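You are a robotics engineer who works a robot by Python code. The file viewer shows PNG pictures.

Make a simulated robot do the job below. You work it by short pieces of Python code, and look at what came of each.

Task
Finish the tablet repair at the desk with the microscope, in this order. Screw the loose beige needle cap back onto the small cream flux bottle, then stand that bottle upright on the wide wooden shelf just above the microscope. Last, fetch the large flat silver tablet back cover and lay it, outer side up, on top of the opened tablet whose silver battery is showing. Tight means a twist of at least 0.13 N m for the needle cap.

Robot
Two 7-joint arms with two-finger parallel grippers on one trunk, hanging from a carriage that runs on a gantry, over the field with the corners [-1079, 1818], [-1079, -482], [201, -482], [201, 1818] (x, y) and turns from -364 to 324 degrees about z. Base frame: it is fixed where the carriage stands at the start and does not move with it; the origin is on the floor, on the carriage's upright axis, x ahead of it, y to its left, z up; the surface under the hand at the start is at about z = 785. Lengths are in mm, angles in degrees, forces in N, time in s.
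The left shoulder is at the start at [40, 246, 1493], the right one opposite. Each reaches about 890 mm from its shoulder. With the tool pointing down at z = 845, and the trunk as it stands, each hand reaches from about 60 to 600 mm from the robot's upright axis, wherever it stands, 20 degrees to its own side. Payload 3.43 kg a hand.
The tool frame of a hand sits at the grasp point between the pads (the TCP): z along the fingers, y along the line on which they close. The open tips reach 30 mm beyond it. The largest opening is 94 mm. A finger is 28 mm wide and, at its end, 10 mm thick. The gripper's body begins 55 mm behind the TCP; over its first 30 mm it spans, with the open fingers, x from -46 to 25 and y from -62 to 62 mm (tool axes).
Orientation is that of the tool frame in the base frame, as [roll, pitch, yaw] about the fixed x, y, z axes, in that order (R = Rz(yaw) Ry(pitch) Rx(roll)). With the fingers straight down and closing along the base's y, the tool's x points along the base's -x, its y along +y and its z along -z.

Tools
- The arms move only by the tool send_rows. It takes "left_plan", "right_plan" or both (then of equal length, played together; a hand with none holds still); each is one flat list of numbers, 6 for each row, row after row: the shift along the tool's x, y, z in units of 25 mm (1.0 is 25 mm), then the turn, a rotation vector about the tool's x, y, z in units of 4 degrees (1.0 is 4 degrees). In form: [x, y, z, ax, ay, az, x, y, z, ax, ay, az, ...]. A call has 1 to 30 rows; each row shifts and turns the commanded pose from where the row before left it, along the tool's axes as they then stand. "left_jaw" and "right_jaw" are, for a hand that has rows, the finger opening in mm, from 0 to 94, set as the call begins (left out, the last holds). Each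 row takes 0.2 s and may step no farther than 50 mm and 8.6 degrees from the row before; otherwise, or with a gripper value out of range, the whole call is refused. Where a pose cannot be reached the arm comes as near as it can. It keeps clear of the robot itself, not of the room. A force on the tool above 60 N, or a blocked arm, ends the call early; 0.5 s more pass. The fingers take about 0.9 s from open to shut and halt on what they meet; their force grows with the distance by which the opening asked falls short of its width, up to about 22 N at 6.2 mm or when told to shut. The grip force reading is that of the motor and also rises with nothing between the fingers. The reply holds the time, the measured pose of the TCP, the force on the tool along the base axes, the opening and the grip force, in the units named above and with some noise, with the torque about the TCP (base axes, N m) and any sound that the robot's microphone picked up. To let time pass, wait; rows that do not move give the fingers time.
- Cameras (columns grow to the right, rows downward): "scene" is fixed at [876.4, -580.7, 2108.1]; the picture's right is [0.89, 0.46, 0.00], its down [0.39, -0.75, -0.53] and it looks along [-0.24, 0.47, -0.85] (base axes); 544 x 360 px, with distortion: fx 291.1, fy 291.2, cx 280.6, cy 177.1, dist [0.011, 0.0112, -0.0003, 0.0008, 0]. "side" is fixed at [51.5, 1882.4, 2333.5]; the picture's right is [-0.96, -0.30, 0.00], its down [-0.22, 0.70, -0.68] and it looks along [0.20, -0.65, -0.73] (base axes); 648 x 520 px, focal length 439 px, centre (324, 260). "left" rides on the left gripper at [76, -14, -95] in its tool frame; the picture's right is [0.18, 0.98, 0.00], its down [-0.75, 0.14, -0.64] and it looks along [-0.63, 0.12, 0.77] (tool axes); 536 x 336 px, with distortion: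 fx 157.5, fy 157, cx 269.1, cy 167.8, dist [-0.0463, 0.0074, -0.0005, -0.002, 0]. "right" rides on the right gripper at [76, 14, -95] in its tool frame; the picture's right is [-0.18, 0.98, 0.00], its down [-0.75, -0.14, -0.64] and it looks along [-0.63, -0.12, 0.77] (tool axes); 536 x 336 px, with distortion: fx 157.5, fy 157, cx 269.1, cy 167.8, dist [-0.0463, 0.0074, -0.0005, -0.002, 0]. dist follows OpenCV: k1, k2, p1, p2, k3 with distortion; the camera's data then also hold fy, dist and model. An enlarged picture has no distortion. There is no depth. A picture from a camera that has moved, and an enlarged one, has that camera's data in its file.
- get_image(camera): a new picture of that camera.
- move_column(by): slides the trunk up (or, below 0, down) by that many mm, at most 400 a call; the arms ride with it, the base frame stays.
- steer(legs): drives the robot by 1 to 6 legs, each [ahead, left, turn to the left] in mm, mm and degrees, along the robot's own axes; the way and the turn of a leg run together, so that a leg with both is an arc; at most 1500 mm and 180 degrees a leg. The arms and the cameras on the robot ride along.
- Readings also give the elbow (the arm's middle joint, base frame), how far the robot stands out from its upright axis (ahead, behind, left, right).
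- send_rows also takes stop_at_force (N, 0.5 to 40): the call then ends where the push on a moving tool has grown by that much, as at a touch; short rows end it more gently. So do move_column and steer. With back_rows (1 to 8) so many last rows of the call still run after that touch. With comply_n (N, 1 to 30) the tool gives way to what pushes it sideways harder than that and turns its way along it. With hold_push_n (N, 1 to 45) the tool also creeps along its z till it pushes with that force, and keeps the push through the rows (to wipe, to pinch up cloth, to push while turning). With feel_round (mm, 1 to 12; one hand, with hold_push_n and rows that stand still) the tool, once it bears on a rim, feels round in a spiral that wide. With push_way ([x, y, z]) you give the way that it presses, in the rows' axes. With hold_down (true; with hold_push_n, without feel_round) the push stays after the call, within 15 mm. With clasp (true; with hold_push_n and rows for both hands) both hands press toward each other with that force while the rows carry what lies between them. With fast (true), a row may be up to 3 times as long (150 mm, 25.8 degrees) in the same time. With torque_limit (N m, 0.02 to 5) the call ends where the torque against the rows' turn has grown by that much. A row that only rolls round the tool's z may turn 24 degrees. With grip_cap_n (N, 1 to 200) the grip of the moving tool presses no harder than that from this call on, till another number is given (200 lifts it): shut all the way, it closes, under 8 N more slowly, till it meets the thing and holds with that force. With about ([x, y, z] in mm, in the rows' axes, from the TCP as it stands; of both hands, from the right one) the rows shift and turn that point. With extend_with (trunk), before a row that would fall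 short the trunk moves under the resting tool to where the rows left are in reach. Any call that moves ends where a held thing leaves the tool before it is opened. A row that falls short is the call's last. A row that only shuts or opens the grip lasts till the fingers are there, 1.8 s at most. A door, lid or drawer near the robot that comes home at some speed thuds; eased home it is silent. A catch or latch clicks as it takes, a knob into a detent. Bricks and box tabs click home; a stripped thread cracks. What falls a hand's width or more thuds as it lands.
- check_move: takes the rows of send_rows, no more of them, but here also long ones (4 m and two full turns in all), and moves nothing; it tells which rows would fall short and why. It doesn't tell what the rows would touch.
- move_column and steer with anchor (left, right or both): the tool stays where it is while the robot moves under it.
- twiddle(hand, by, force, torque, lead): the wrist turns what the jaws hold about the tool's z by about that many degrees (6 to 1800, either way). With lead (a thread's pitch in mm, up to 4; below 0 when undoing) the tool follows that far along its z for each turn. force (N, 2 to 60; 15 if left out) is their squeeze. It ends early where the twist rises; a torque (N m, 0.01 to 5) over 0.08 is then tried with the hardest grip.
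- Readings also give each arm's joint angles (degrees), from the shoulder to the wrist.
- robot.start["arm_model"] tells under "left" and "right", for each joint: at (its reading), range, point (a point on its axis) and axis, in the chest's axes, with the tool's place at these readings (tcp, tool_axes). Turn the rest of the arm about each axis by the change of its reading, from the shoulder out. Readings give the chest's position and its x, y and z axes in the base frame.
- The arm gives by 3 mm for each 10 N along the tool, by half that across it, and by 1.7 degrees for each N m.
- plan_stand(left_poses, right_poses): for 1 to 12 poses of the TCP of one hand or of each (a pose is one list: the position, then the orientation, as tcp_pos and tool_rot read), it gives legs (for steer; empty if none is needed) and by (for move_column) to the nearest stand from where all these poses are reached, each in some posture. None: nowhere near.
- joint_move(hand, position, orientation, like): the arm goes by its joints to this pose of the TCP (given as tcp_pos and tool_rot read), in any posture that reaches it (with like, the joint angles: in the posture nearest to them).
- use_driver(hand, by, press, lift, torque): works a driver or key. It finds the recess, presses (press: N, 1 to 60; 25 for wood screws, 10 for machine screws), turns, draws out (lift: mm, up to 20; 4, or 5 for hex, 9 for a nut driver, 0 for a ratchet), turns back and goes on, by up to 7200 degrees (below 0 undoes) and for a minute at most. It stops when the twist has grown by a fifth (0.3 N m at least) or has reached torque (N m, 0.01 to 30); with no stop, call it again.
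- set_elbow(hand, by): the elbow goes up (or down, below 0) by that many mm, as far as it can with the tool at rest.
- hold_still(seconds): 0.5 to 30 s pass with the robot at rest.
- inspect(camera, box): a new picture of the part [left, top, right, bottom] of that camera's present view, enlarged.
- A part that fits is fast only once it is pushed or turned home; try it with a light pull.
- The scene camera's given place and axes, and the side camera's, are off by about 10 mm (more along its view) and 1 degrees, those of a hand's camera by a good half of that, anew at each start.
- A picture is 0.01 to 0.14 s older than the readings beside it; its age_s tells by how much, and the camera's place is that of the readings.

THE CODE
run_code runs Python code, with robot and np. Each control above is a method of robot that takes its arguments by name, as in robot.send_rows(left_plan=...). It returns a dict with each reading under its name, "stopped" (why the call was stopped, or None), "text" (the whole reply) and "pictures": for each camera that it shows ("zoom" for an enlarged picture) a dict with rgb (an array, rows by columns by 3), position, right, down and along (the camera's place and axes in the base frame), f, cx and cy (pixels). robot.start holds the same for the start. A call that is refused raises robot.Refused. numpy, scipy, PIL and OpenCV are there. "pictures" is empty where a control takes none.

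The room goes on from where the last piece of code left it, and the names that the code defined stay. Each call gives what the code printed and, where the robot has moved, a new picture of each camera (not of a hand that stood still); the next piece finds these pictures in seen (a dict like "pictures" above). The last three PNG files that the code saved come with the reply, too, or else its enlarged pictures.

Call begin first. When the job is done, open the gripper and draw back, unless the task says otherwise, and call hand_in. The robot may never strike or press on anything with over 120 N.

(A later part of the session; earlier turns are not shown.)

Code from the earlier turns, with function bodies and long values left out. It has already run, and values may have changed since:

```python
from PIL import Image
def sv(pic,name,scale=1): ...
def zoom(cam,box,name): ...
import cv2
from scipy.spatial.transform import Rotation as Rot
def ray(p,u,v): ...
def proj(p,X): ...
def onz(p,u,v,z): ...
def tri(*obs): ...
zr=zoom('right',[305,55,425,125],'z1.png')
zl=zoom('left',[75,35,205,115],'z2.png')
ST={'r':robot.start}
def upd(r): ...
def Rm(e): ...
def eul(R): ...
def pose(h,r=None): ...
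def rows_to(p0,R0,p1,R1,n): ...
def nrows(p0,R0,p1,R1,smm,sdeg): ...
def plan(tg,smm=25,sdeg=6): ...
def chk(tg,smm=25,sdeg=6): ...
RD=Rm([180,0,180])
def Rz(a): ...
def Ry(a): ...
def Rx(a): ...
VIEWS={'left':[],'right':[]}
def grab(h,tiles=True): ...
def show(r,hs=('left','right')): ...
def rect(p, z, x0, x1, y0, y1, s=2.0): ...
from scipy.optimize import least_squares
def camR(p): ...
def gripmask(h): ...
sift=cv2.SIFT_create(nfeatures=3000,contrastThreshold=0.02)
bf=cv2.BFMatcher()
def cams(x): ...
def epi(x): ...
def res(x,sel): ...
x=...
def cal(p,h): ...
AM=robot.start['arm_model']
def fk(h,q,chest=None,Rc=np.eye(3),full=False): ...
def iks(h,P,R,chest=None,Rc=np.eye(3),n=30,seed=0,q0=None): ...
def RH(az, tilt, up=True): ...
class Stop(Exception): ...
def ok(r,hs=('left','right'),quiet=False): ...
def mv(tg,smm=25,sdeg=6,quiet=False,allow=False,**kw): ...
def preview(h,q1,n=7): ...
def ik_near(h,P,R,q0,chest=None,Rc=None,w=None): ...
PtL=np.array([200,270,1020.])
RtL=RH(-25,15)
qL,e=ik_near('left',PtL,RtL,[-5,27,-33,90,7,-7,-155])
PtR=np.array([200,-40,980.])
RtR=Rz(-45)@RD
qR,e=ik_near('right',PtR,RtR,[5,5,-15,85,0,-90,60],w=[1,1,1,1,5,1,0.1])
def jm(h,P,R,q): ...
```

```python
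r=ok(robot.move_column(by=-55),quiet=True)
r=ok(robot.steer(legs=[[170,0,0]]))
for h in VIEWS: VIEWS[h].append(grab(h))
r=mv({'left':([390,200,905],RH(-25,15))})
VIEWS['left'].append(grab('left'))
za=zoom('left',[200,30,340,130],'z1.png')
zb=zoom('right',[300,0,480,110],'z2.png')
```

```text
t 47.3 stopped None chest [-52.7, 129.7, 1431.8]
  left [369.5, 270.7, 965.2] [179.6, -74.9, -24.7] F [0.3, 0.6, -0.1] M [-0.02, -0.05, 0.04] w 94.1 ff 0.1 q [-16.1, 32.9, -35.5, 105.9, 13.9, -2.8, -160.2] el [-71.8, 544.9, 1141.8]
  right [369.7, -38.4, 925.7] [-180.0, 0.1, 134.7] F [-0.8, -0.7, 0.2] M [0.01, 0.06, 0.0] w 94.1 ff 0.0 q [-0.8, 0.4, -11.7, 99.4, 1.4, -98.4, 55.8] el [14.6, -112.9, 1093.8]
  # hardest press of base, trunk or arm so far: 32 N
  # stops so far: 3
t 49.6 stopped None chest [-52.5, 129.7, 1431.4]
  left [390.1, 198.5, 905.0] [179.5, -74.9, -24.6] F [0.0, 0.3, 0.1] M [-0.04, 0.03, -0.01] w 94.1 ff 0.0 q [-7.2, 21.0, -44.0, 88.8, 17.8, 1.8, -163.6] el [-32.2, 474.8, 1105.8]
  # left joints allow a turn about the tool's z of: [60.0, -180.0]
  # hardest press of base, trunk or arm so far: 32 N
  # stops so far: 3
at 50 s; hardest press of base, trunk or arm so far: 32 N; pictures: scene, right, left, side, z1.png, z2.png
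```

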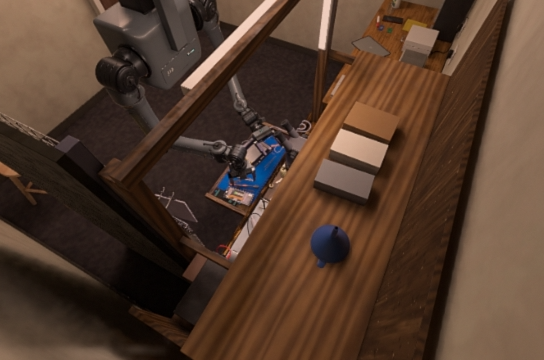

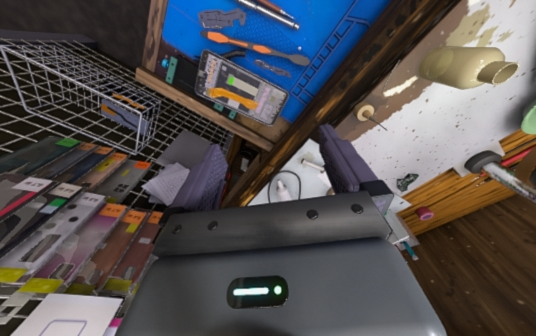

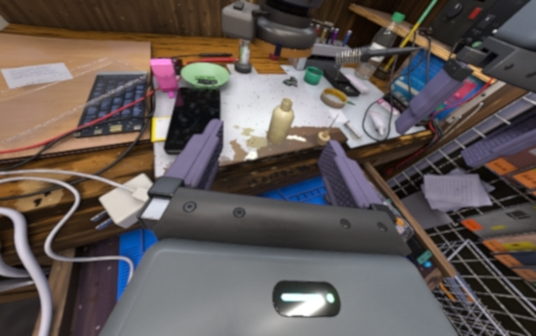

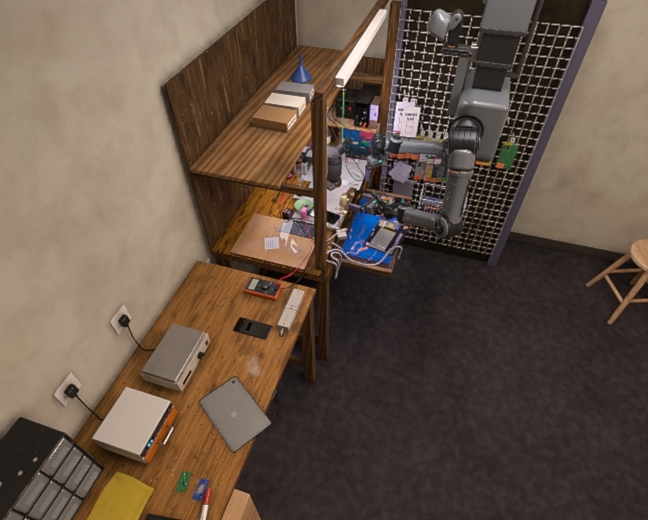

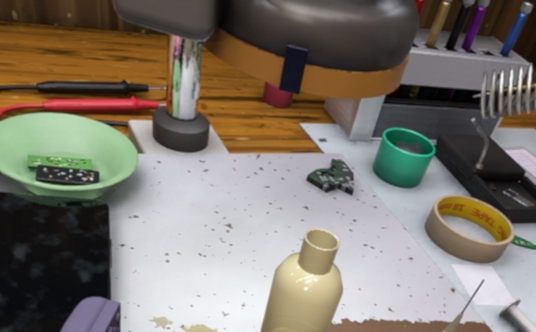

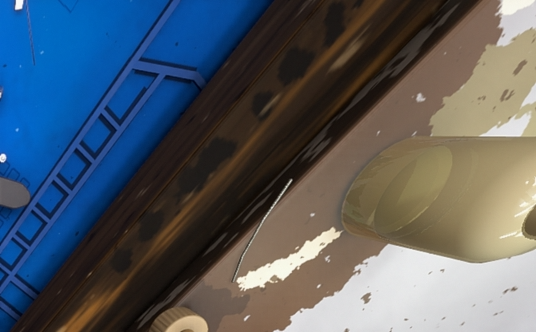

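```python
def features(h,v,planes=((745,(120,430,-200,420)),(805,(450,700,-300,420)))):
    pts=[];des=[]
    for z,box in planes:
        s=1.5
        im=rect(v['p'],z,*box,s).astype(float)
        mk=rect({**v['p'],'rgb':gripmask(h)},z,*box,s)
        for t in v['z']:
            ti=rect(t,z,*box,s); tm=rect({**t,'rgb':np.full(t['rgb'].shape[:2],255,np.uint8)},z,*box,s)
            tm=cv2.erode(tm,np.ones((5,5),np.uint8))>250
            im[tm]=ti[tm]
        mk=cv2.erode((mk>250).astype(np.uint8)*255,np.ones((15,15),np.uint8))
        g=cv2.GaussianBlur(cv2.cvtColor(im.astype(np.uint8),cv2.COLOR_RGB2GRAY),(0,0),1.0)
        kp,d=sift.detectAndCompute(g,mk)
        if d is None: continue
        for k,dd in zip(kp,d):
            if k.size>25: continue
            pts.append([box[1]-k.pt[1]/s,box[3]-k.pt[0]/s,z]);des.append(dd)
    return {'h':h,'v':v,'X':np.array(pts),'d':np.array(des,np.float32)}
FE=[features(h,v) for h in VIEWS for v in VIEWS[h]]
M=[]
for a in range(len(FE)):
    for b in range(a+1,len(FE)):
        A,B=FE[a],FE[b]
        if len(A['X'])<5 or len(B['X'])<5: continue
        D=np.linalg.norm(A['X'][:,None]-B['X'][None],axis=2)<30
        mm=bf.knnMatch(A['d'],B['d'],k=2,mask=D.astype(np.uint8));seenp=set();cnt=0
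        for m in sorted([m for m in mm if len(m)==2],key=lambda m:m[0].distance):
            if m[0].distance<0.65*m[1].distance and m[0].distance<220 and cnt<80:
                key=tuple(np.round(A['X'][m[0].queryIdx],1))
                if key in seenp: continue
                seenp.add(key);cnt+=1
                M.append((a,b,A['X'][m[0].queryIdx],B['X'][m[0].trainIdx]))
ia=np.array([m[0] for m in M]);ib=np.array([m[1] for m in M]);print(len(M),np.bincount(np.r_[ia,ib]))
CP=np.array([f['v']['p']['position'] for f in FE]);CR=np.array([camR(f['v']['p']) for f in FE]);HH=np.array([f['h']=='right' for f in FE]).astype(int)
da=np.einsum('nji,nj->ni',CR[ia],np.array([m[2] for m in M])-CP[ia]);db=np.einsum('nji,nj->ni',CR[ib],np.array([m[3] for m in M])-CP[ib])
da/=np.linalg.norm(da,axis=1)[:,None];db/=np.linalg.norm(db,axis=1)[:,None]
def res(x,sel):
    e,nn=epi(x);pv=x[12:].reshape(-1,6)
    return np.concatenate([e[sel]/0.7,x[:6]/5,x[6:12]/0.6,(pv[:,:3]/0.7).ravel(),(pv[:,3:]/0.07).ravel()])
x=np.r_[x[:12],np.zeros(6*len(FE))];e,nn=epi(x);sel=(nn>0.08)&(abs(e)<8)
for it in range(3):
    o=least_squares(res,x,args=(sel,),loss='soft_l1' if it<2 else 'linear',f_scale=1.0);x=o.x;e,nn=epi(x);sel=(nn>0.08)&(abs(e)<(2,1,1)[it])
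    print(sel.sum(),np.median(abs(e[sel])),x[:12])
print(np.sqrt(np.diag(np.linalg.inv(o.jac.T@o.jac)))[:12]); print(x[12:].reshape(-1,6))
CAL={'left':(x[0:3].copy(),x[6:9].copy()),'right':(x[3:6].copy(),x[9:12].copy())}
za=zoom('left',[255,85,345,150],'z1.png')
zb=zoom('right',[410,30,530,105],'z2.png')
zc=zoom('right',[340,90,410,140],'z3.png')
```

```text
9586 [1046  969  734  693 1153 1016 1170  468  618  530  668 1275 1167  955 1021  909  912 1115  625 1135  993]
8764 0.11073285003639946 [-5.61  1.54 -2.62  0.73 -0.62 -9.08 -0.43  0.24 -0.37 -0.1   0.12  0.53]
8519 0.10551891300589117 [-5.6   1.67 -2.83  0.37 -0.27 -9.21 -0.41  0.22 -0.35 -0.15  0.1   0.56]
8516 0.1069963409055858 [-5.45  1.8  -3.21 -0.01 -0.09 -9.48 -0.43  0.21 -0.35 -0.16  0.1   0.57]
[0.28 0.31 0.5  0.33 0.45 0.49 0.03 0.03 0.05 0.04 0.04 0.05]
[[ 0.59 -0.27  0.34 -0.02  0.03  0.  ]
 [-0.63 -0.72  0.11 -0.04  0.07 -0.04]
 [ 0.45  0.03  0.74  0.02  0.01  0.03]
 [ 0.06  0.48 -0.61 -0.02  0.01  0.  ]
 [-0.69 -0.19 -0.84 -0.02 -0.07  0.05]
 [ 0.46 -0.14 -0.21 -0.   -0.07 -0.02]
 [-0.5   0.75  0.14  0.05 -0.05  0.04]
 [-0.88 -0.33  1.11  0.01  0.01 -0.07]
 [ 0.64 -0.59  0.08  0.04  0.11 -0.03]
 [ 0.23  0.27 -0.44  0.03  0.05 -0.07]
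 [-0.26 -0.27 -0.43 -0.08 -0.02  0.05]
 [-0.22  0.49 -0.29 -0.08 -0.08  0.07]
 [-0.08  0.35 -0.29 -0.   -0.06  0.02]
 [-0.33  1.15 -0.08  0.09  0.01  0.02]
 [-0.47  1.02 -0.39  0.01 -0.04 -0.02]
 [ 0.89 -0.45 -0.1   0.01 -0.02 -0.02]
 [ 0.08 -0.57  0.72 -0.06 -0.01  0.07]
 [ 0.29  0.07  1.01 -0.03  0.05 -0.02]
 [ 0.27 -0.04 -1.51  0.07  0.02 -0.02]
 [ 1.06 -0.53  0.48 -0.   -0.04  0.  ]
 [-0.97 -0.51  0.46 -0.01  0.03 -0.1 ]]
at 50 s; hardest press of base, trunk or arm so far: 32 N; pictures: z1.png, z2.png, z3.png
```

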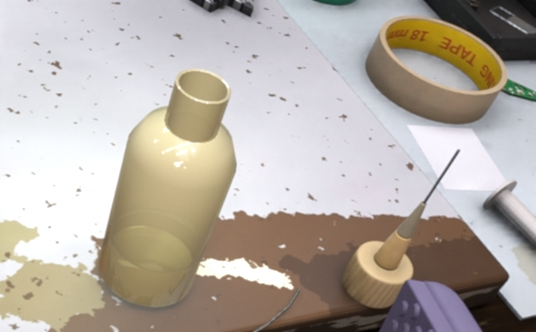

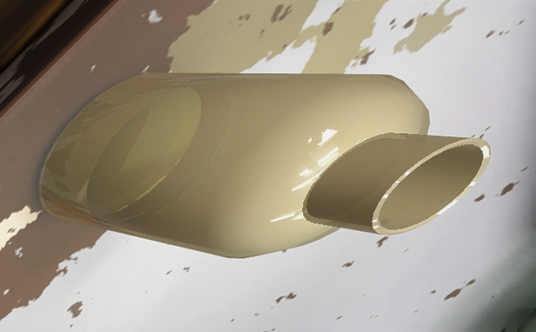

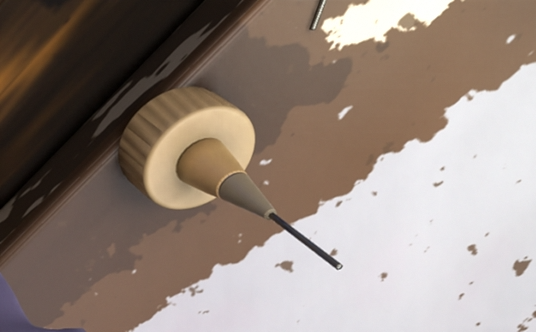

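```python
A_,B_,C_=cal(za,'left'),cal(zb,'right'),cal(zc,'right')
zr_,zl_=cal(zr,'right'),cal(zl,'left')
print('mouth',tri((zr_,427,203),(zl_,270,254),(A_,202,87),(B_,431,186)))
print('wire end2',tri((zr_,161,127),(zl_,225,124),(A_,297,290),(C_,312,28)))
print('cone tip',tri((zr_,113,155),(zl_,35,102),(A_,423,203),(C_,271,214)))
print('needle tip',tri((zr_,135,171),(A_,458,151),(C_,339,266)))
print('cap top',tri((zr_,92,137),(zl_,104,95),(A_,385,262),(C_,199,158)))
def circ(c,r,R=np.eye(3),n=60):
    a=np.linspace(0,2*np.pi,n);return np.array(c)+np.stack([r*np.cos(a),r*np.sin(a),0*a],1)@R.T
def overlay(p,curves,name,scale=2):
    im=cv2.resize(np.asarray(p['rgb']).astype(np.uint8),None,fx=scale,fy=scale,interpolation=cv2.INTER_CUBIC)
    cols=[(255,0,0),(0,255,0),(0,255,255),(255,0,255),(255,255,0),(0,0,255)]
    for i,c in enumerate(curves):
        uv=(proj(p,c).reshape(-1,2)+0.5)*scale-0.5
        cv2.polylines(im,[np.round(uv*8).astype(np.int32)],False,cols[i%6],1,cv2.LINE_AA,3)
    if name: Image.fromarray(im).save(name)
    return im
bx,by,cx_,cy_=499.5,128,476,40
cv=[circ([bx,by,884],8),circ([bx,by,872],8),circ([bx,by,807],17),circ([bx,by,858],17),circ([cx_,cy_,821],10.5),circ([cx_,cy_,807],10.5)]
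overlay(A_,cv,'z1.png');overlay(B_,cv,'z2.png');overlay(C_,cv,'z3.png');
```

```text
mouth (array([499.56, 128.08, 883.5 ]), array([0.16, 0.3 , 0.48, 0.16]))
wire end2 (array([480.79,  71.22, 807.06]), array([0.23, 0.47, 0.7 , 0.45]))
cone tip (array([476.19,  40.08, 848.29]), array([0.49, 0.54, 0.62, 0.63]))
needle tip (array([475.74,  40.11, 870.54]), array([0.36, 0.54, 0.58]))
cap top (array([475.8 ,  40.35, 820.65]), array([0.23, 0.78, 0.75, 0.4 ]))
at 50 s; hardest press of base, trunk or arm so far: 32 N; pictures: z1.png, z2.png, z3.png
```

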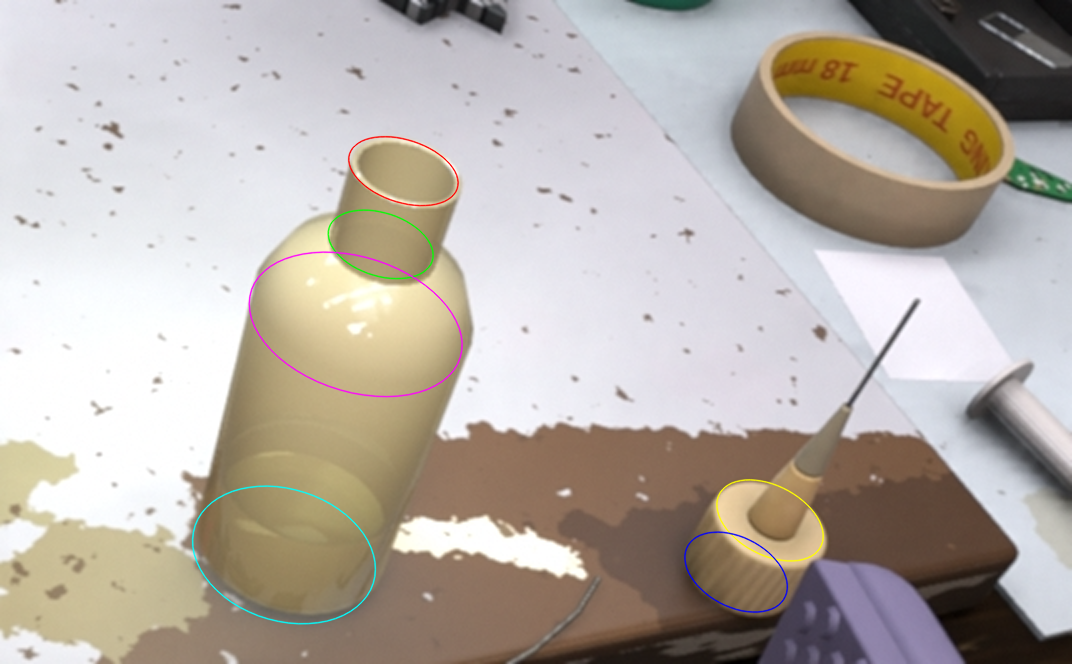

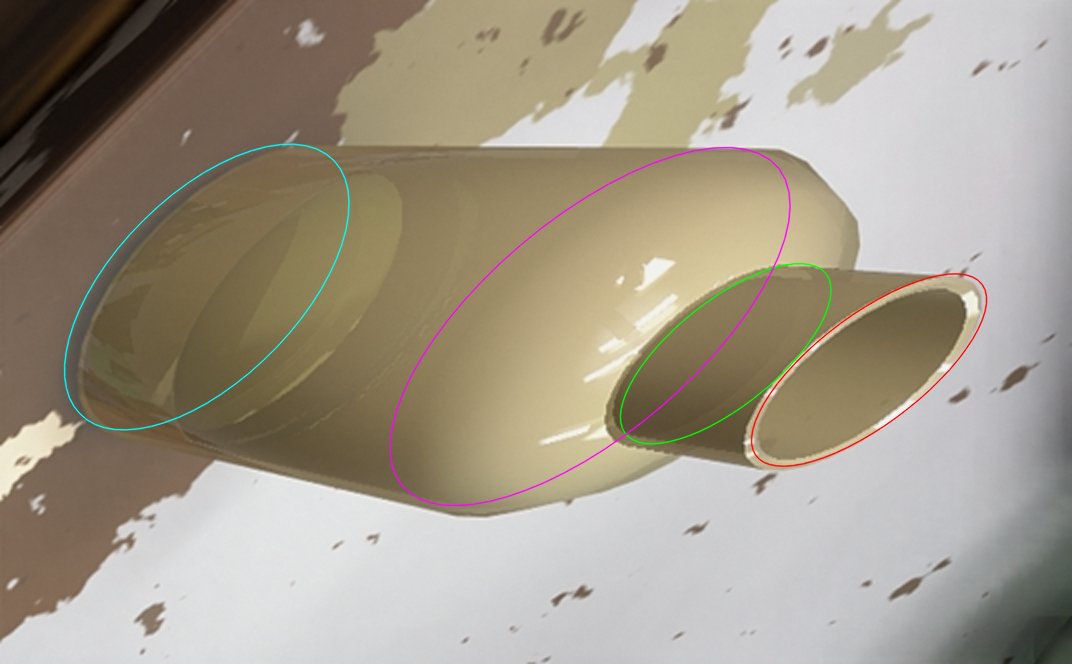

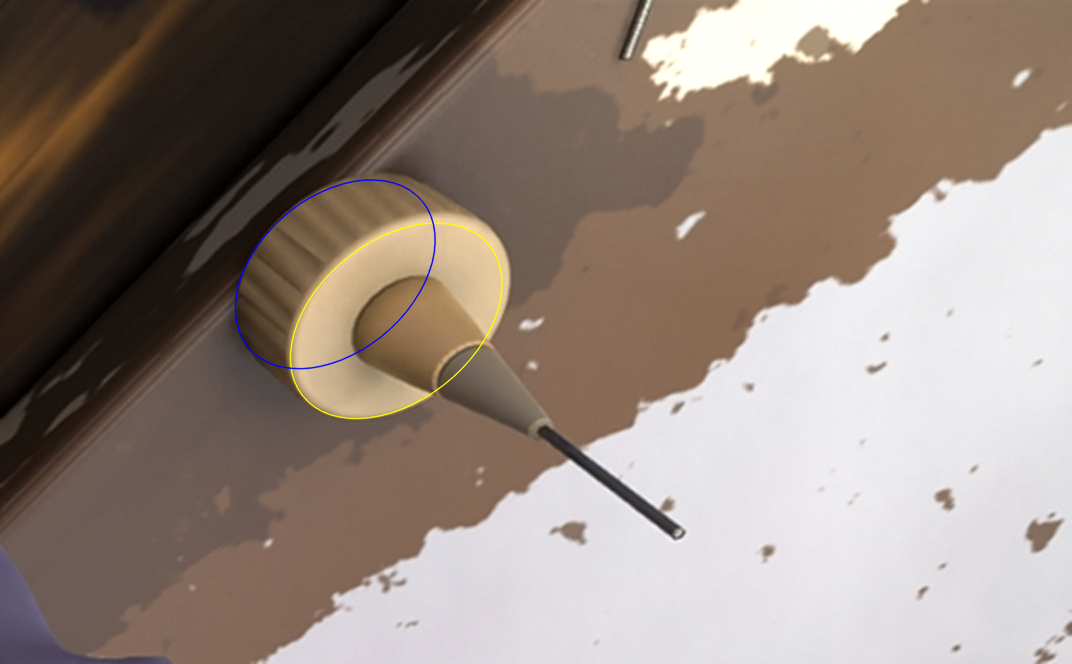

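```python
r=ok(robot.steer(legs=[[60,0,0]],anchor='both'))
r=ok(robot.move_column(by=-25,anchor='both'))
RB=RH(-15,10);Bc=np.array([499.6,128.0,833.0])
PG=Bc-12*RB[:,2]
pre=PG-85*RB[:,2]+[0,0,10]
print(PG,pre)
chk({'left':(pre,RB)})
print(ik_near('left',PG,RB,ST['r']['left_joint angles']))
```

```text
t 51.8 stopped None chest [8.8, 129.0, 1431.6]
  left [390.4, 200.9, 905.6] [179.6, -74.9, -24.8] F [0.2, -0.2, -0.7] M [0.0, -0.01, -0.01] w 94.1 ff 0.1 q [-14.4, 23.8, -46.1, 94.5, 22.3, 3.6, -166.1] el [-11.5, 494.0, 1117.3]
  right [371.8, -38.6, 924.5] [-180.0, 0.1, 134.7] F [0.1, 0.1, -0.3] M [0.01, 0.03, 0.0] w 94.1 ff 0.0 q [-10.3, 3.0, -13.9, 109.2, 2.3, -98.4, 57.4] el [16.3, -127.6, 1090.3]
  # hardest press of base, trunk or arm so far: 32 N
  # stops so far: 3
t 52.9 stopped None chest [7.4, 130.4, 1406.7]
  left [390.2, 200.5, 905.5] [179.6, -74.9, -24.9] F [-0.6, -0.2, 0.0] M [0.03, 0.03, 0.02] w 94.1 ff 0.1 q [-15.3, 25.5, -45.9, 99.9, 22.6, 0.1, -166.9] el [-19.4, 501.8, 1098.5]
  right [369.6, -37.6, 926.0] [-180.0, 0.1, 134.7] F [-0.6, -0.6, -0.1] M [-0.02, -0.01, 0.03] w 94.1 ff 0.1 q [-9.9, 3.1, -14.1, 112.8, 2.7, -102.4, 57.4] el [23.0, -125.2, 1066.7]
  # hardest press of base, trunk or arm so far: 32 N
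  # stops so far: 3
[488.18 131.06 835.08] [407.33 152.72 859.84]
every row is in reach
(array([  -0.06,   -0.97,  -42.62,   60.02,   28.19,   16.43, -167.09]), np.float64(0.015776823393042823))
at 53 s; hardest press of base, trunk or arm so far: 32 N; pictures: scene, side
```

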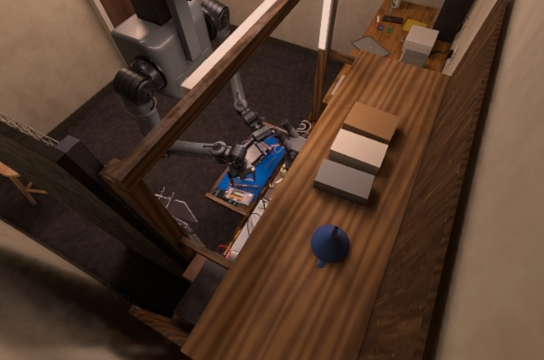

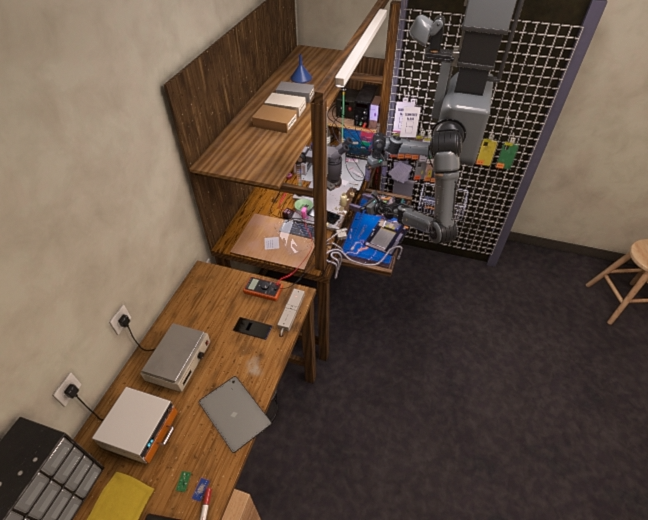

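```python
VL=VIEWS['left']
print('cable end',tri((cal(VL[3]['p'],'left'),317,135),(cal(VL[5]['p'],'left'),298,186),(cal(VL[2]['p'],'left'),355,86),(cal(VL[4]['p'],'left'),287,186)))
r=mv({'left':(pre,RB)},smm=15,sdeg=3,left_jaw=62)
za=zoom('left',[190,20,370,200],'z1.png')
p=cal(za,'left')
cv=[circ([499.6,128,883.5],8),circ([499.6,128,871],8),circ([499.6,128,807],17.2),circ([499.6,128,860],17.2)]
P,R=pose('left')
for s in (-1,1):
    cv.append(np.array([[14,s*31,-20],[14,s*31,30],[-14,s*31,30],[-14,s*31,-20]])@R.T+P)
overlay(p,cv,'z1.png');
zb=zoom('side',[320,170,420,250],'z2.png')
```

```text
cable end (array([148.62, 266.97, 722.54]), array([2.17, 3.41, 3.25, 3.29]))
t 54.5 stopped None chest [7.3, 130.4, 1406.3]
  left [406.4, 152.2, 859.5] [179.0, -80.0, -13.8] F [0.2, 0.7, -0.5] M [0.0, 0.04, 0.01] w 61.9 ff 0.0 q [-9.1, 10.2, -52.8, 78.1, 38.5, 10.8, -164.9] el [10.6, 409.0, 1072.2]
  # left joints allow a turn about the tool's z of: [40.0, -150.0]
  # hardest press of base, trunk or arm so far: 32 N
  # stops so far: 3
at 55 s; hardest press of base, trunk or arm so far: 32 N; pictures: scene, left, side, z1.png, z2.png
```

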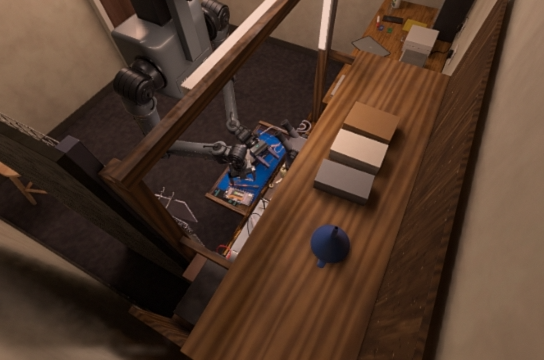

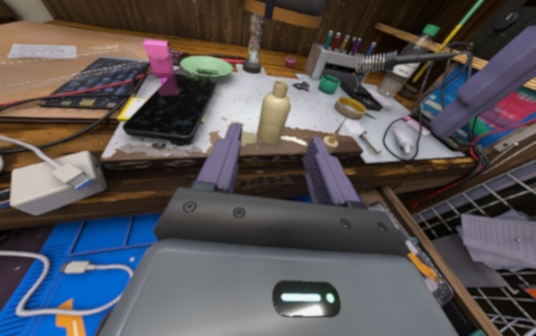

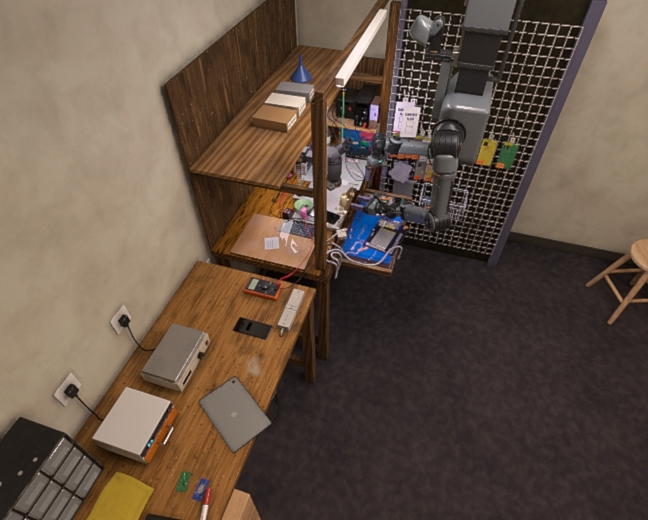

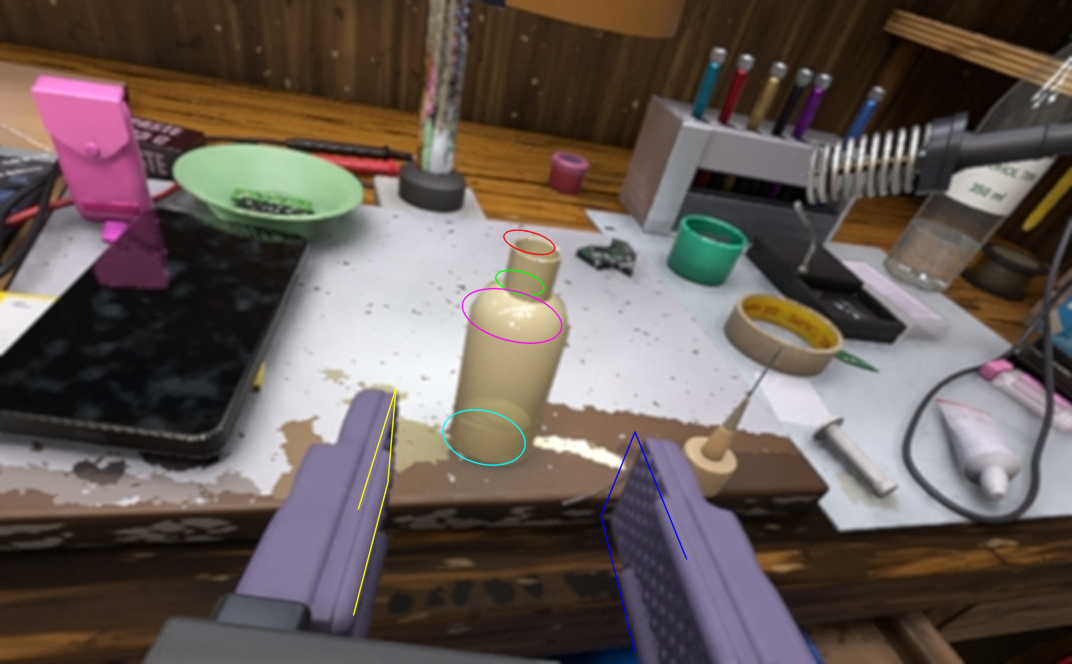

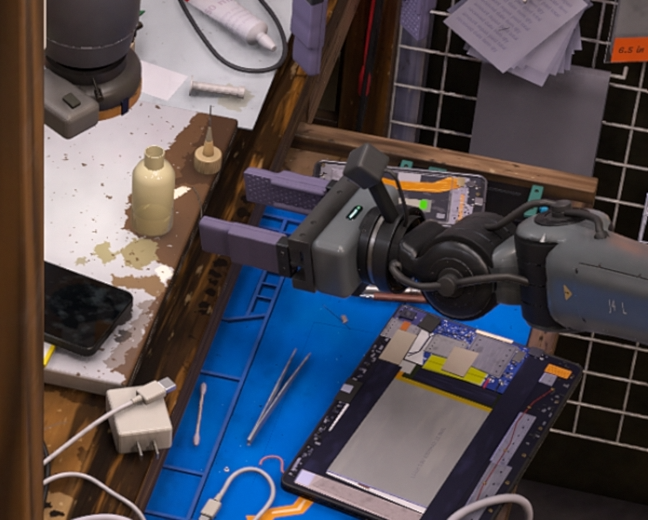

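```python
NOM={}
for h in VIEWS:
    ts=[v['R'].T@(v['p']['position']-v['P']) for v in VIEWS[h]]
    Rs=Rot.from_matrix([v['R'].T@camR(v['p']) for v in VIEWS[h]]).mean()
    print(h,np.mean(ts,0),Rs.as_euler('xyz',degrees=True))
    NOM[h]=(np.array([76,-14 if h=='left' else 14,-95.]),Rs.as_matrix())
def rel(p,h,P=None,R=None):
    # calibrated camera tied to the TCP reading (or to the tool frame if P=0,R=I)
    if P is None: P,R=pose(h)
    t,Rc=NOM[h];Rw=R@Rc
    return cal({**p,'position':P+R@t,'right':Rw[:,0],'down':Rw[:,1],'along':Rw[:,2]},h)
def tool(p,h): return rel(p,h,np.zeros(3),np.eye(3))
p=rel(za,'left')
print(onz(p,266.5,124,883.5), onz(cal(za,'left'),266.5,124,883.5))
m=onz(p,266.5,124,883.5)
Bc=np.array([m[0],m[1],833]);PG=Bc-12*RB[:,2]
r=mv({'left':(PG-30*RB[:,2],RB)},smm=10,sdeg=3,stop_at_force=5)
za=zoom('left',[190,20,370,200],'z1.png');p=rel(za,'left')
cv=[circ([m[0],m[1],883.5],8),circ([m[0],m[1],871],8),circ([m[0],m[1],807],17.2),circ([m[0],m[1],860],17.2)]
overlay(p,cv,'z1.png');
zb=zoom('side',[320,170,400,235],'z2.png')
```

```text
left [ 76.77 -14.72 -95.02] [-39.93   0.01  79.37]
right [ 76.28  13.59 -94.28] [-39.96  -0.   100.6 ]
[496.26 128.71 883.5 ] [495.04 127.79 883.5 ]
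t 57.2 stopped None chest [7.5, 130.5, 1406.4]
  left [457.0, 140.7, 839.5] [179.1, -80.0, -14.1] F [0.1, -0.4, 0.0] M [-0.02, -0.01, 0.0] w 61.9 ff 0.0 q [-0.3, 5.6, -54.4, 65.2, 38.6, 11.4, -159.1] el [61.1, 384.1, 1065.1]
  # left joints allow a turn about the tool's z of: [70.0, -130.0]
  # hardest press of base, trunk or arm so far: 32 N
  # stops so far: 3
at 57 s; hardest press of base, trunk or arm so far: 32 N; pictures: scene, left, side, z1.png, z2.png
```

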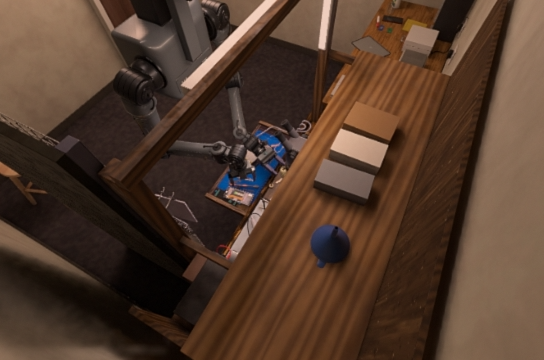

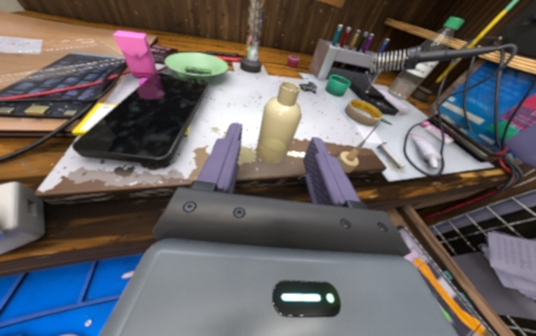

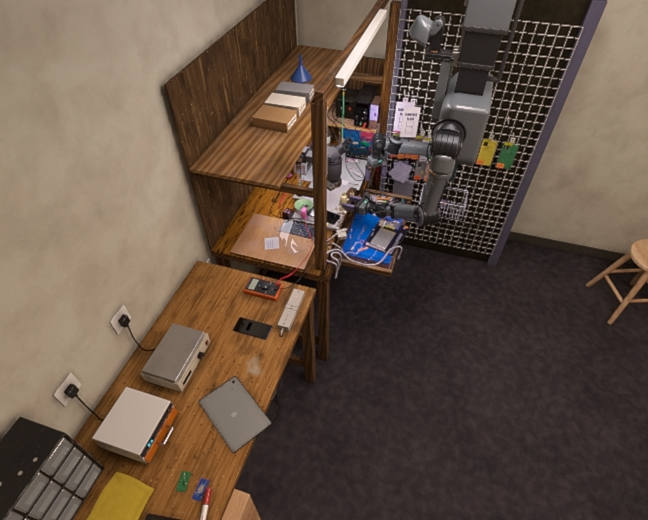

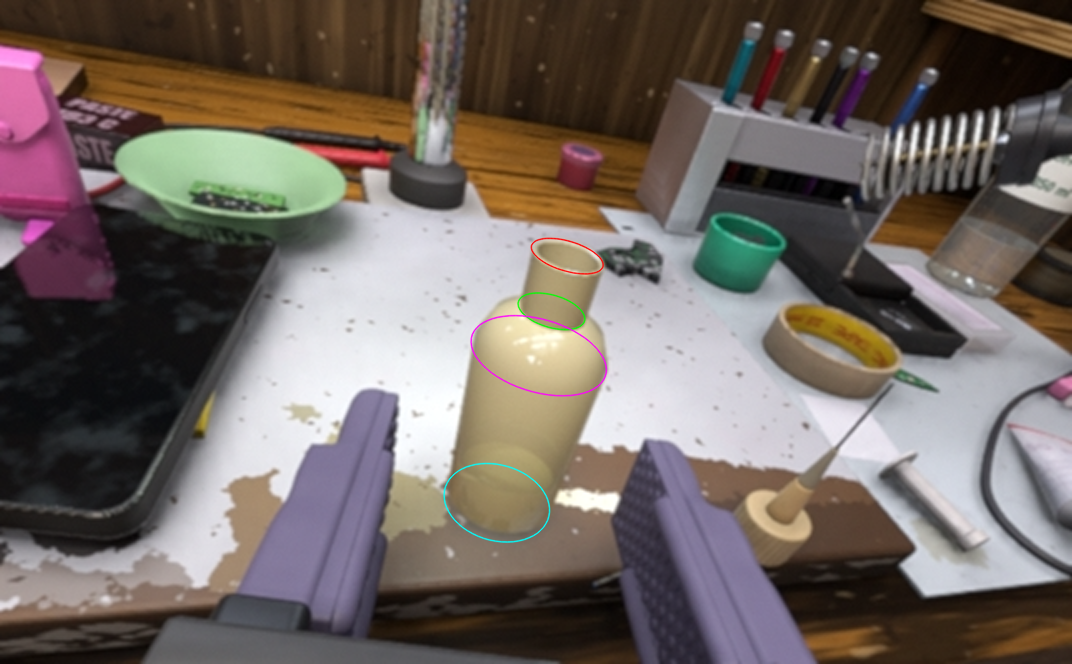

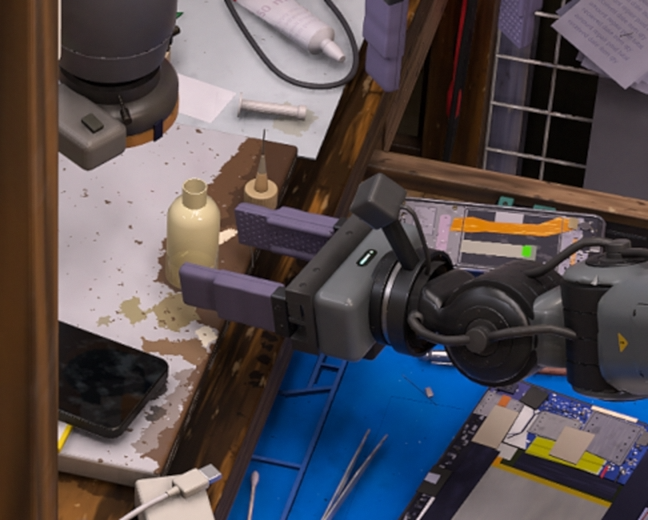

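```python
r=mv({'left':(PG+[0.5,0,0],RB)},smm=8,sdeg=3,stop_at_force=4)
za=zoom('left',[190,40,370,200],'z1.png');p=tool(za,'left')
P,R=pose('left');pw=rel(za,'left')
overlay(pw,cv,'z1.png')
Z6=[0.]*6
r=ok(robot.send_rows(left_plan=Z6*3,left_jaw=42),['left'])
r=ok(robot.send_rows(left_plan=Z6*8,left_jaw=0,grip_cap_n=6),['left'])
zb=zoom('left',[190,40,370,200],'z2.png')
```

```text
t 58.9 stopped None chest [7.4, 130.4, 1406.4]
  left [485.6, 131.9, 834.2] [-177.1, -80.0, -17.9] F [-0.3, 0.4, 0.0] M [0.01, 0.01, 0.02] w 61.9 ff 0.0 q [3.7, 2.3, -53.5, 58.5, 37.4, 12.4, -158.2] el [87.6, 368.4, 1068.5]
  # left joints allow a turn about the tool's z of: [70.0, -110.0]
  # hardest press of base, trunk or arm so far: 32 N
  # stops so far: 3
t 60.0 stopped None chest [7.4, 130.4, 1406.4]
  left [485.6, 131.9, 834.2] [-177.1, -80.0, -17.9] F [0.3, -0.1, 0.2] M [0.01, 0.01, 0.0] w 42.0 ff 0.0 q [3.7, 2.3, -53.4, 58.4, 37.3, 12.4, -158.2] el [87.6, 368.4, 1068.5]
  # left_mean force: [0.06, -0.05, 0.23]
  # right_mean force: [0.02, -0.05, 0.04]
  # left joints allow a turn about the tool's z of: [70.0, -110.0]
  # hardest press of base, trunk or arm so far: 32 N
  # stops so far: 3
t 62.8 stopped None chest [7.4, 130.4, 1406.4]
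  left [485.7, 131.9, 834.2] [-177.1, -80.0, -17.8] F [0.7, -0.1, -0.5] M [-0.02, -0.01, -0.01] w 33.4 ff 5.6 q [3.7, 2.3, -53.4, 58.5, 37.3, 12.4, -158.2] el [87.6, 368.4, 1068.5]
  # left_mean force: [0.01, 0.11, 0.18]
  # right_mean force: [0.01, -0.02, 0.12]
  # left joints allow a turn about the tool's z of: [70.0, -110.0]
  # hardest press of base, trunk or arm so far: 32 N
  # stops so far: 3
at 63 s; hardest press of base, trunk or arm so far: 32 N; pictures: scene, left, side, z1.png, z2.png
```

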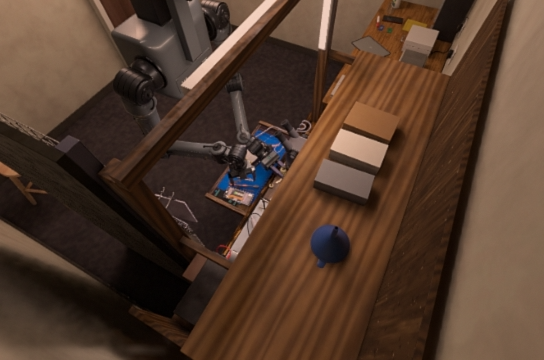

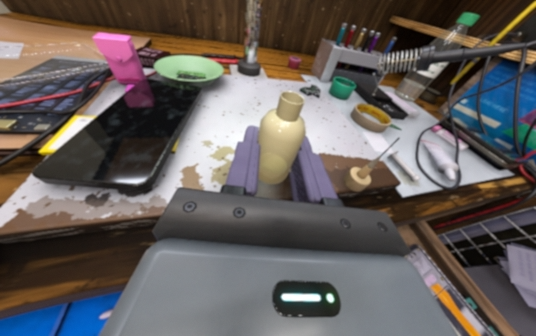

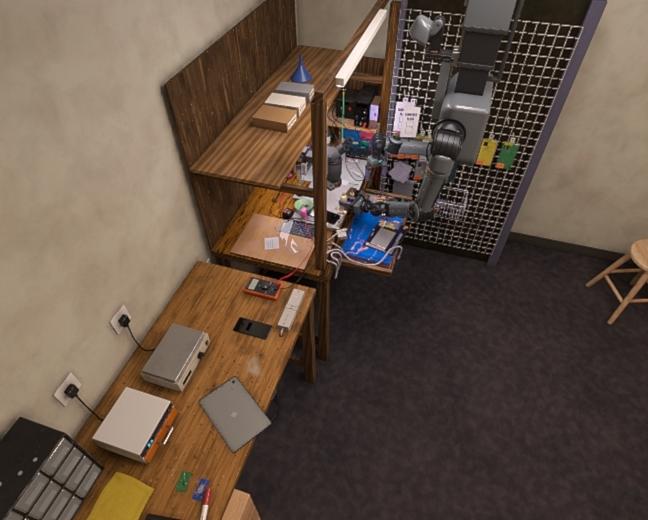

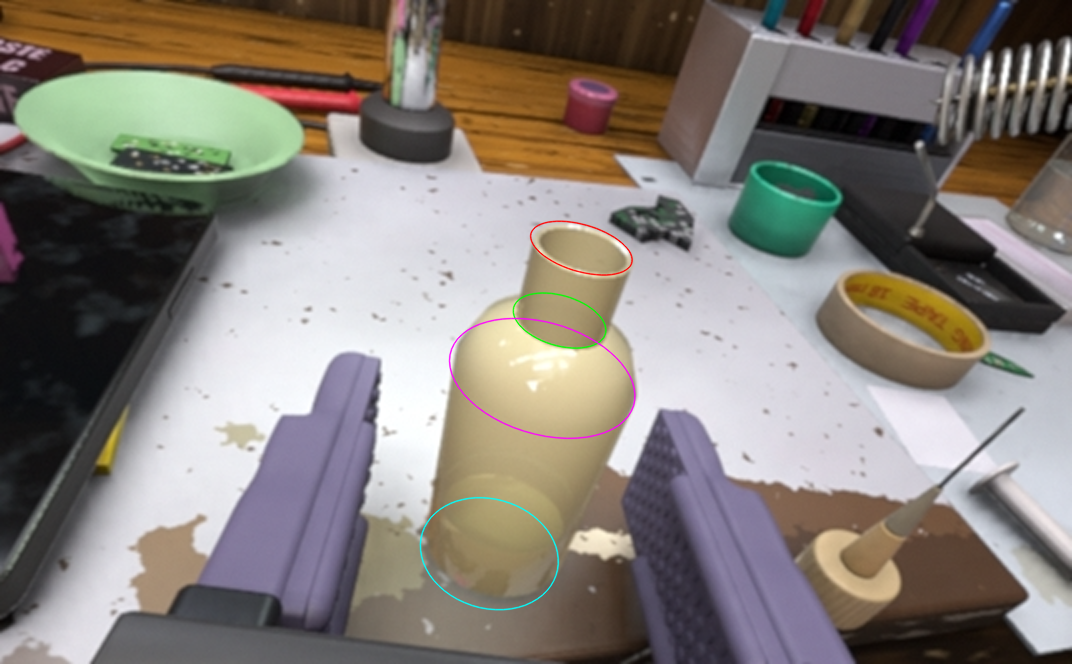

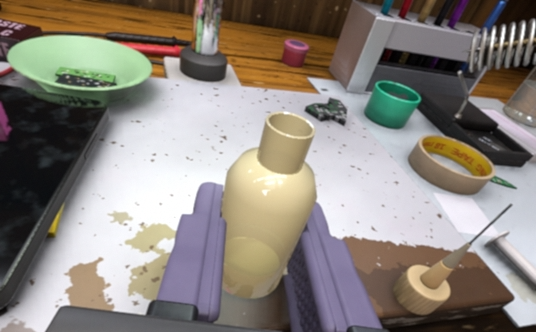

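```python
r=ok(robot.send_rows(left_plan=Z6*4,left_jaw=0,grip_cap_n=200),['left'],quiet=True)
PL0,RL0=pose('left');print(r['left_grip_width'],r['left_finger_force'])
zb0=zoom('left',[240,70,330,140],'z2.png')
r=mv({'left':(PL0+[0,0,15],RL0)},smm=5)
r=mv({'left':(PL0+[-95,55,25],RL0)},smm=12)
r=ok(robot.hold_still(seconds=1),['left'])
zb1=zoom('left',[240,70,330,140],'z3.png')
```

```text
32.8 21.1
t 64.6 stopped None chest [7.4, 130.6, 1406.3]
  left [483.3, 133.5, 849.0] [-177.1, -79.9, -17.8] F [0.2, -0.3, -0.6] M [-0.03, 0.01, 0.03] w 32.8 ff 20.7 q [2.9, 4.2, -54.1, 63.5, 37.5, 9.4, -159.5] el [82.4, 374.6, 1068.0]
  # left joints allow a turn about the tool's z of: [70.0, -110.0]
  # hardest press of base, trunk or arm so far: 32 N
  # stops so far: 3
t 66.9 stopped None chest [7.4, 130.4, 1406.4]
  left [393.7, 184.9, 860.8] [-177.1, -80.0, -18.0] F [0.4, 0.1, -0.6] M [0.0, 0.0, -0.01] w 32.8 ff 20.6 q [-8.8, 16.6, -57.1, 81.3, 42.8, 9.2, -160.9] el [10.4, 445.1, 1074.7]
  # left joints allow a turn about the tool's z of: [30.0, -200.0]
  # hardest press of base, trunk or arm so far: 32 N
  # stops so far: 3
t 67.9 stopped None chest [7.4, 130.4, 1406.4]
  left [393.7, 184.8, 860.7] [-177.1, -80.0, -17.9] F [0.0, -0.7, -0.3] M [0.01, 0.01, 0.01] w 32.8 ff 20.6 q [-8.8, 16.5, -57.1, 81.3, 42.8, 9.2, -160.9] el [9.4, 449.9, 1075.8]
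  # left_mean force: [0.09, -0.17, -0.16]
  # right_mean force: [-0.01, 0.0, 0.18]
  # hardest press of base, trunk or arm so far: 32 N
  # stops so far: 3
at 68 s; hardest press of base, trunk or arm so far: 32 N; pictures: scene, left, side, z2.png, z3.png
```

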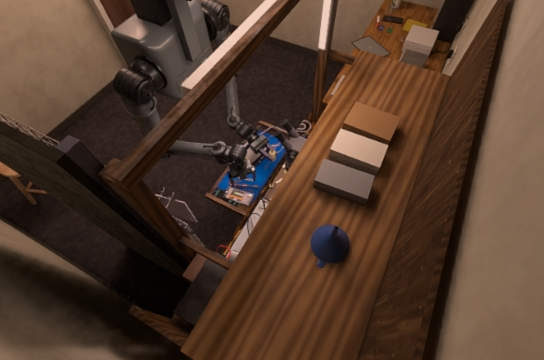

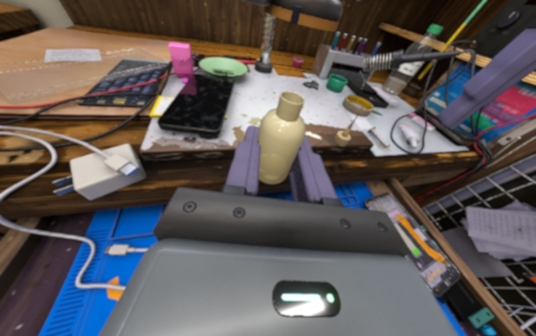

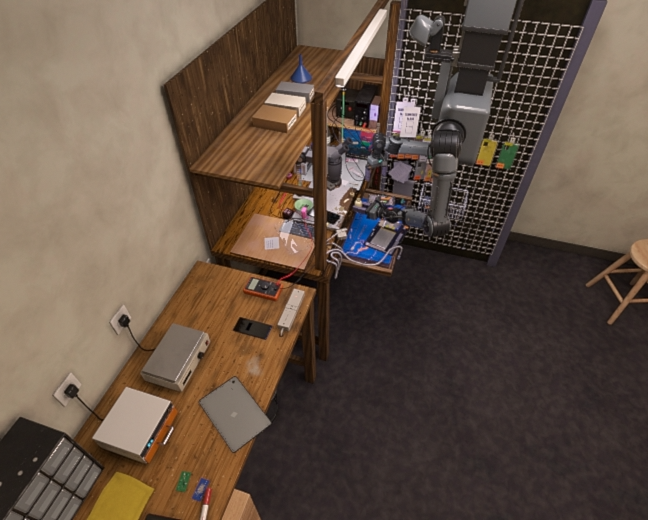

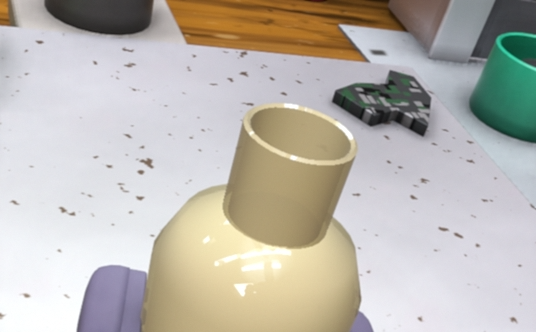

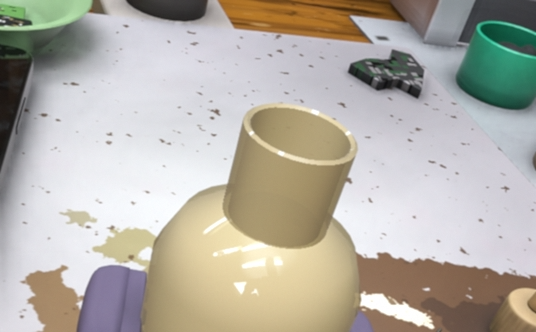

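```python
RC=Rz(-35)@RD
chk({'right':([455,20,915],RC)})
r=mv({'right':([455,20,915],RC)},smm=12,sdeg=3,right_jaw=44)
za=zoom('left',[230,0,430,170],'z1.png')
zb=zoom('right',[200,40,380,200],'z2.png')
zc=zoom('side',[315,140,395,220],'z3.png')
```

```text
every row is in reach
t 70.1 stopped None chest [7.4, 130.4, 1406.4]
  right [455.3, 19.2, 914.3] [179.9, 0.1, 144.9] F [0.7, 0.5, 0.4] M [-0.01, 0.04, -0.01] w 44.4 ff 0.2 q [5.6, -1.8, -18.1, 94.0, -0.1, -99.8, 53.8] el [112.4, -95.6, 1075.2]
  # right joints allow a turn about the tool's z of: [170.0, -80.0]
  # hardest press of base, trunk or arm so far: 32 N
  # stops so far: 3
at 70 s; hardest press of base, trunk or arm so far: 32 N; pictures: scene, right, side, z1.png, z2.png, z3.png
```

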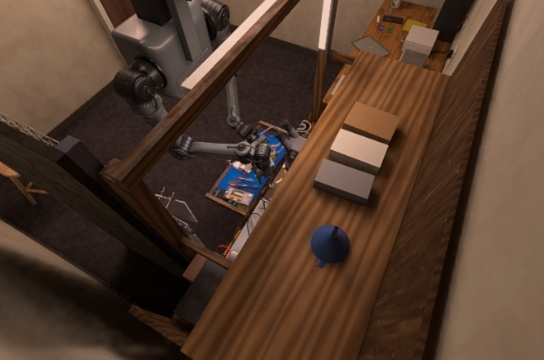

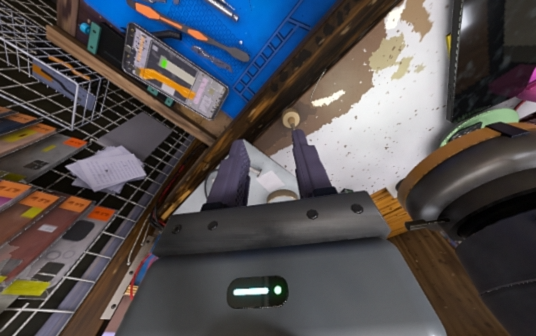

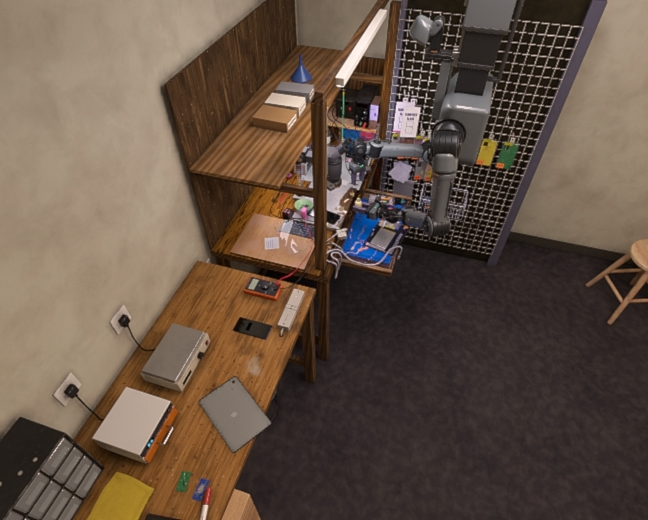

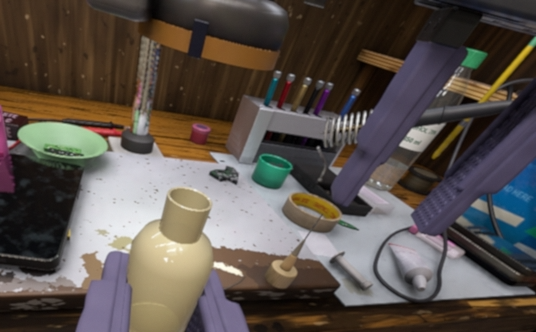

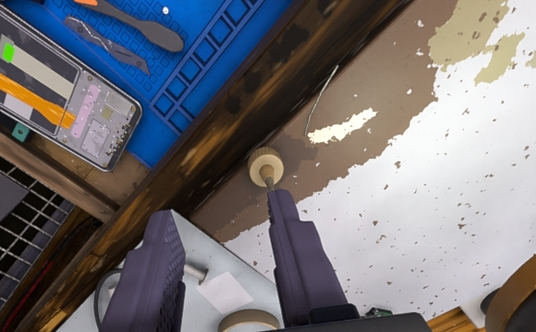

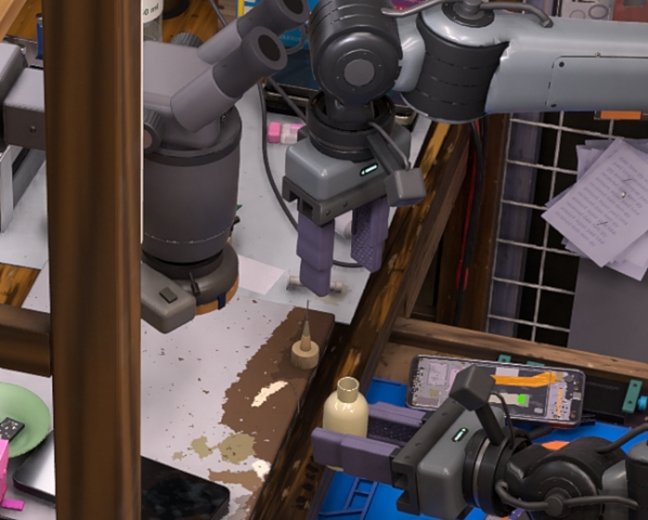

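```python
pr=rel(seen['right'],'right');pl=rel(za,'left')
tab,e=tri((pr,505,128),(pl,198,40));print('tab',tab,e)
zt=tab[2]-5
for uv in [(398,188),(420,160),(460,135),(520,122)]: print(onz(pr,*uv,zt-3))
pb=rel(zb,'right')
print('cap',onz(pb,266,170,820.5),tri((pb,266,170),(pl,284,269)))
print('wrist to eyepiece',np.linalg.norm(np.array([476,40,1105])-[520,95,1165]))
```

```text
tab [520.12 146.94 938.71] [0.72 0.72]
[541.83  85.74 930.71]
[521.66 107.56 930.71]
[518.35 132.69 930.71]
[535.33 161.65 930.71]
cap [476.31  39.71 820.5 ] (array([476.5 ,  38.83, 818.16]), array([0.84, 0.84]))
wrist to eyepiece 92.52567211320326
at 70 s; hardest press of base, trunk or arm so far: 32 N; pictures: none, as the robot has not moved
```

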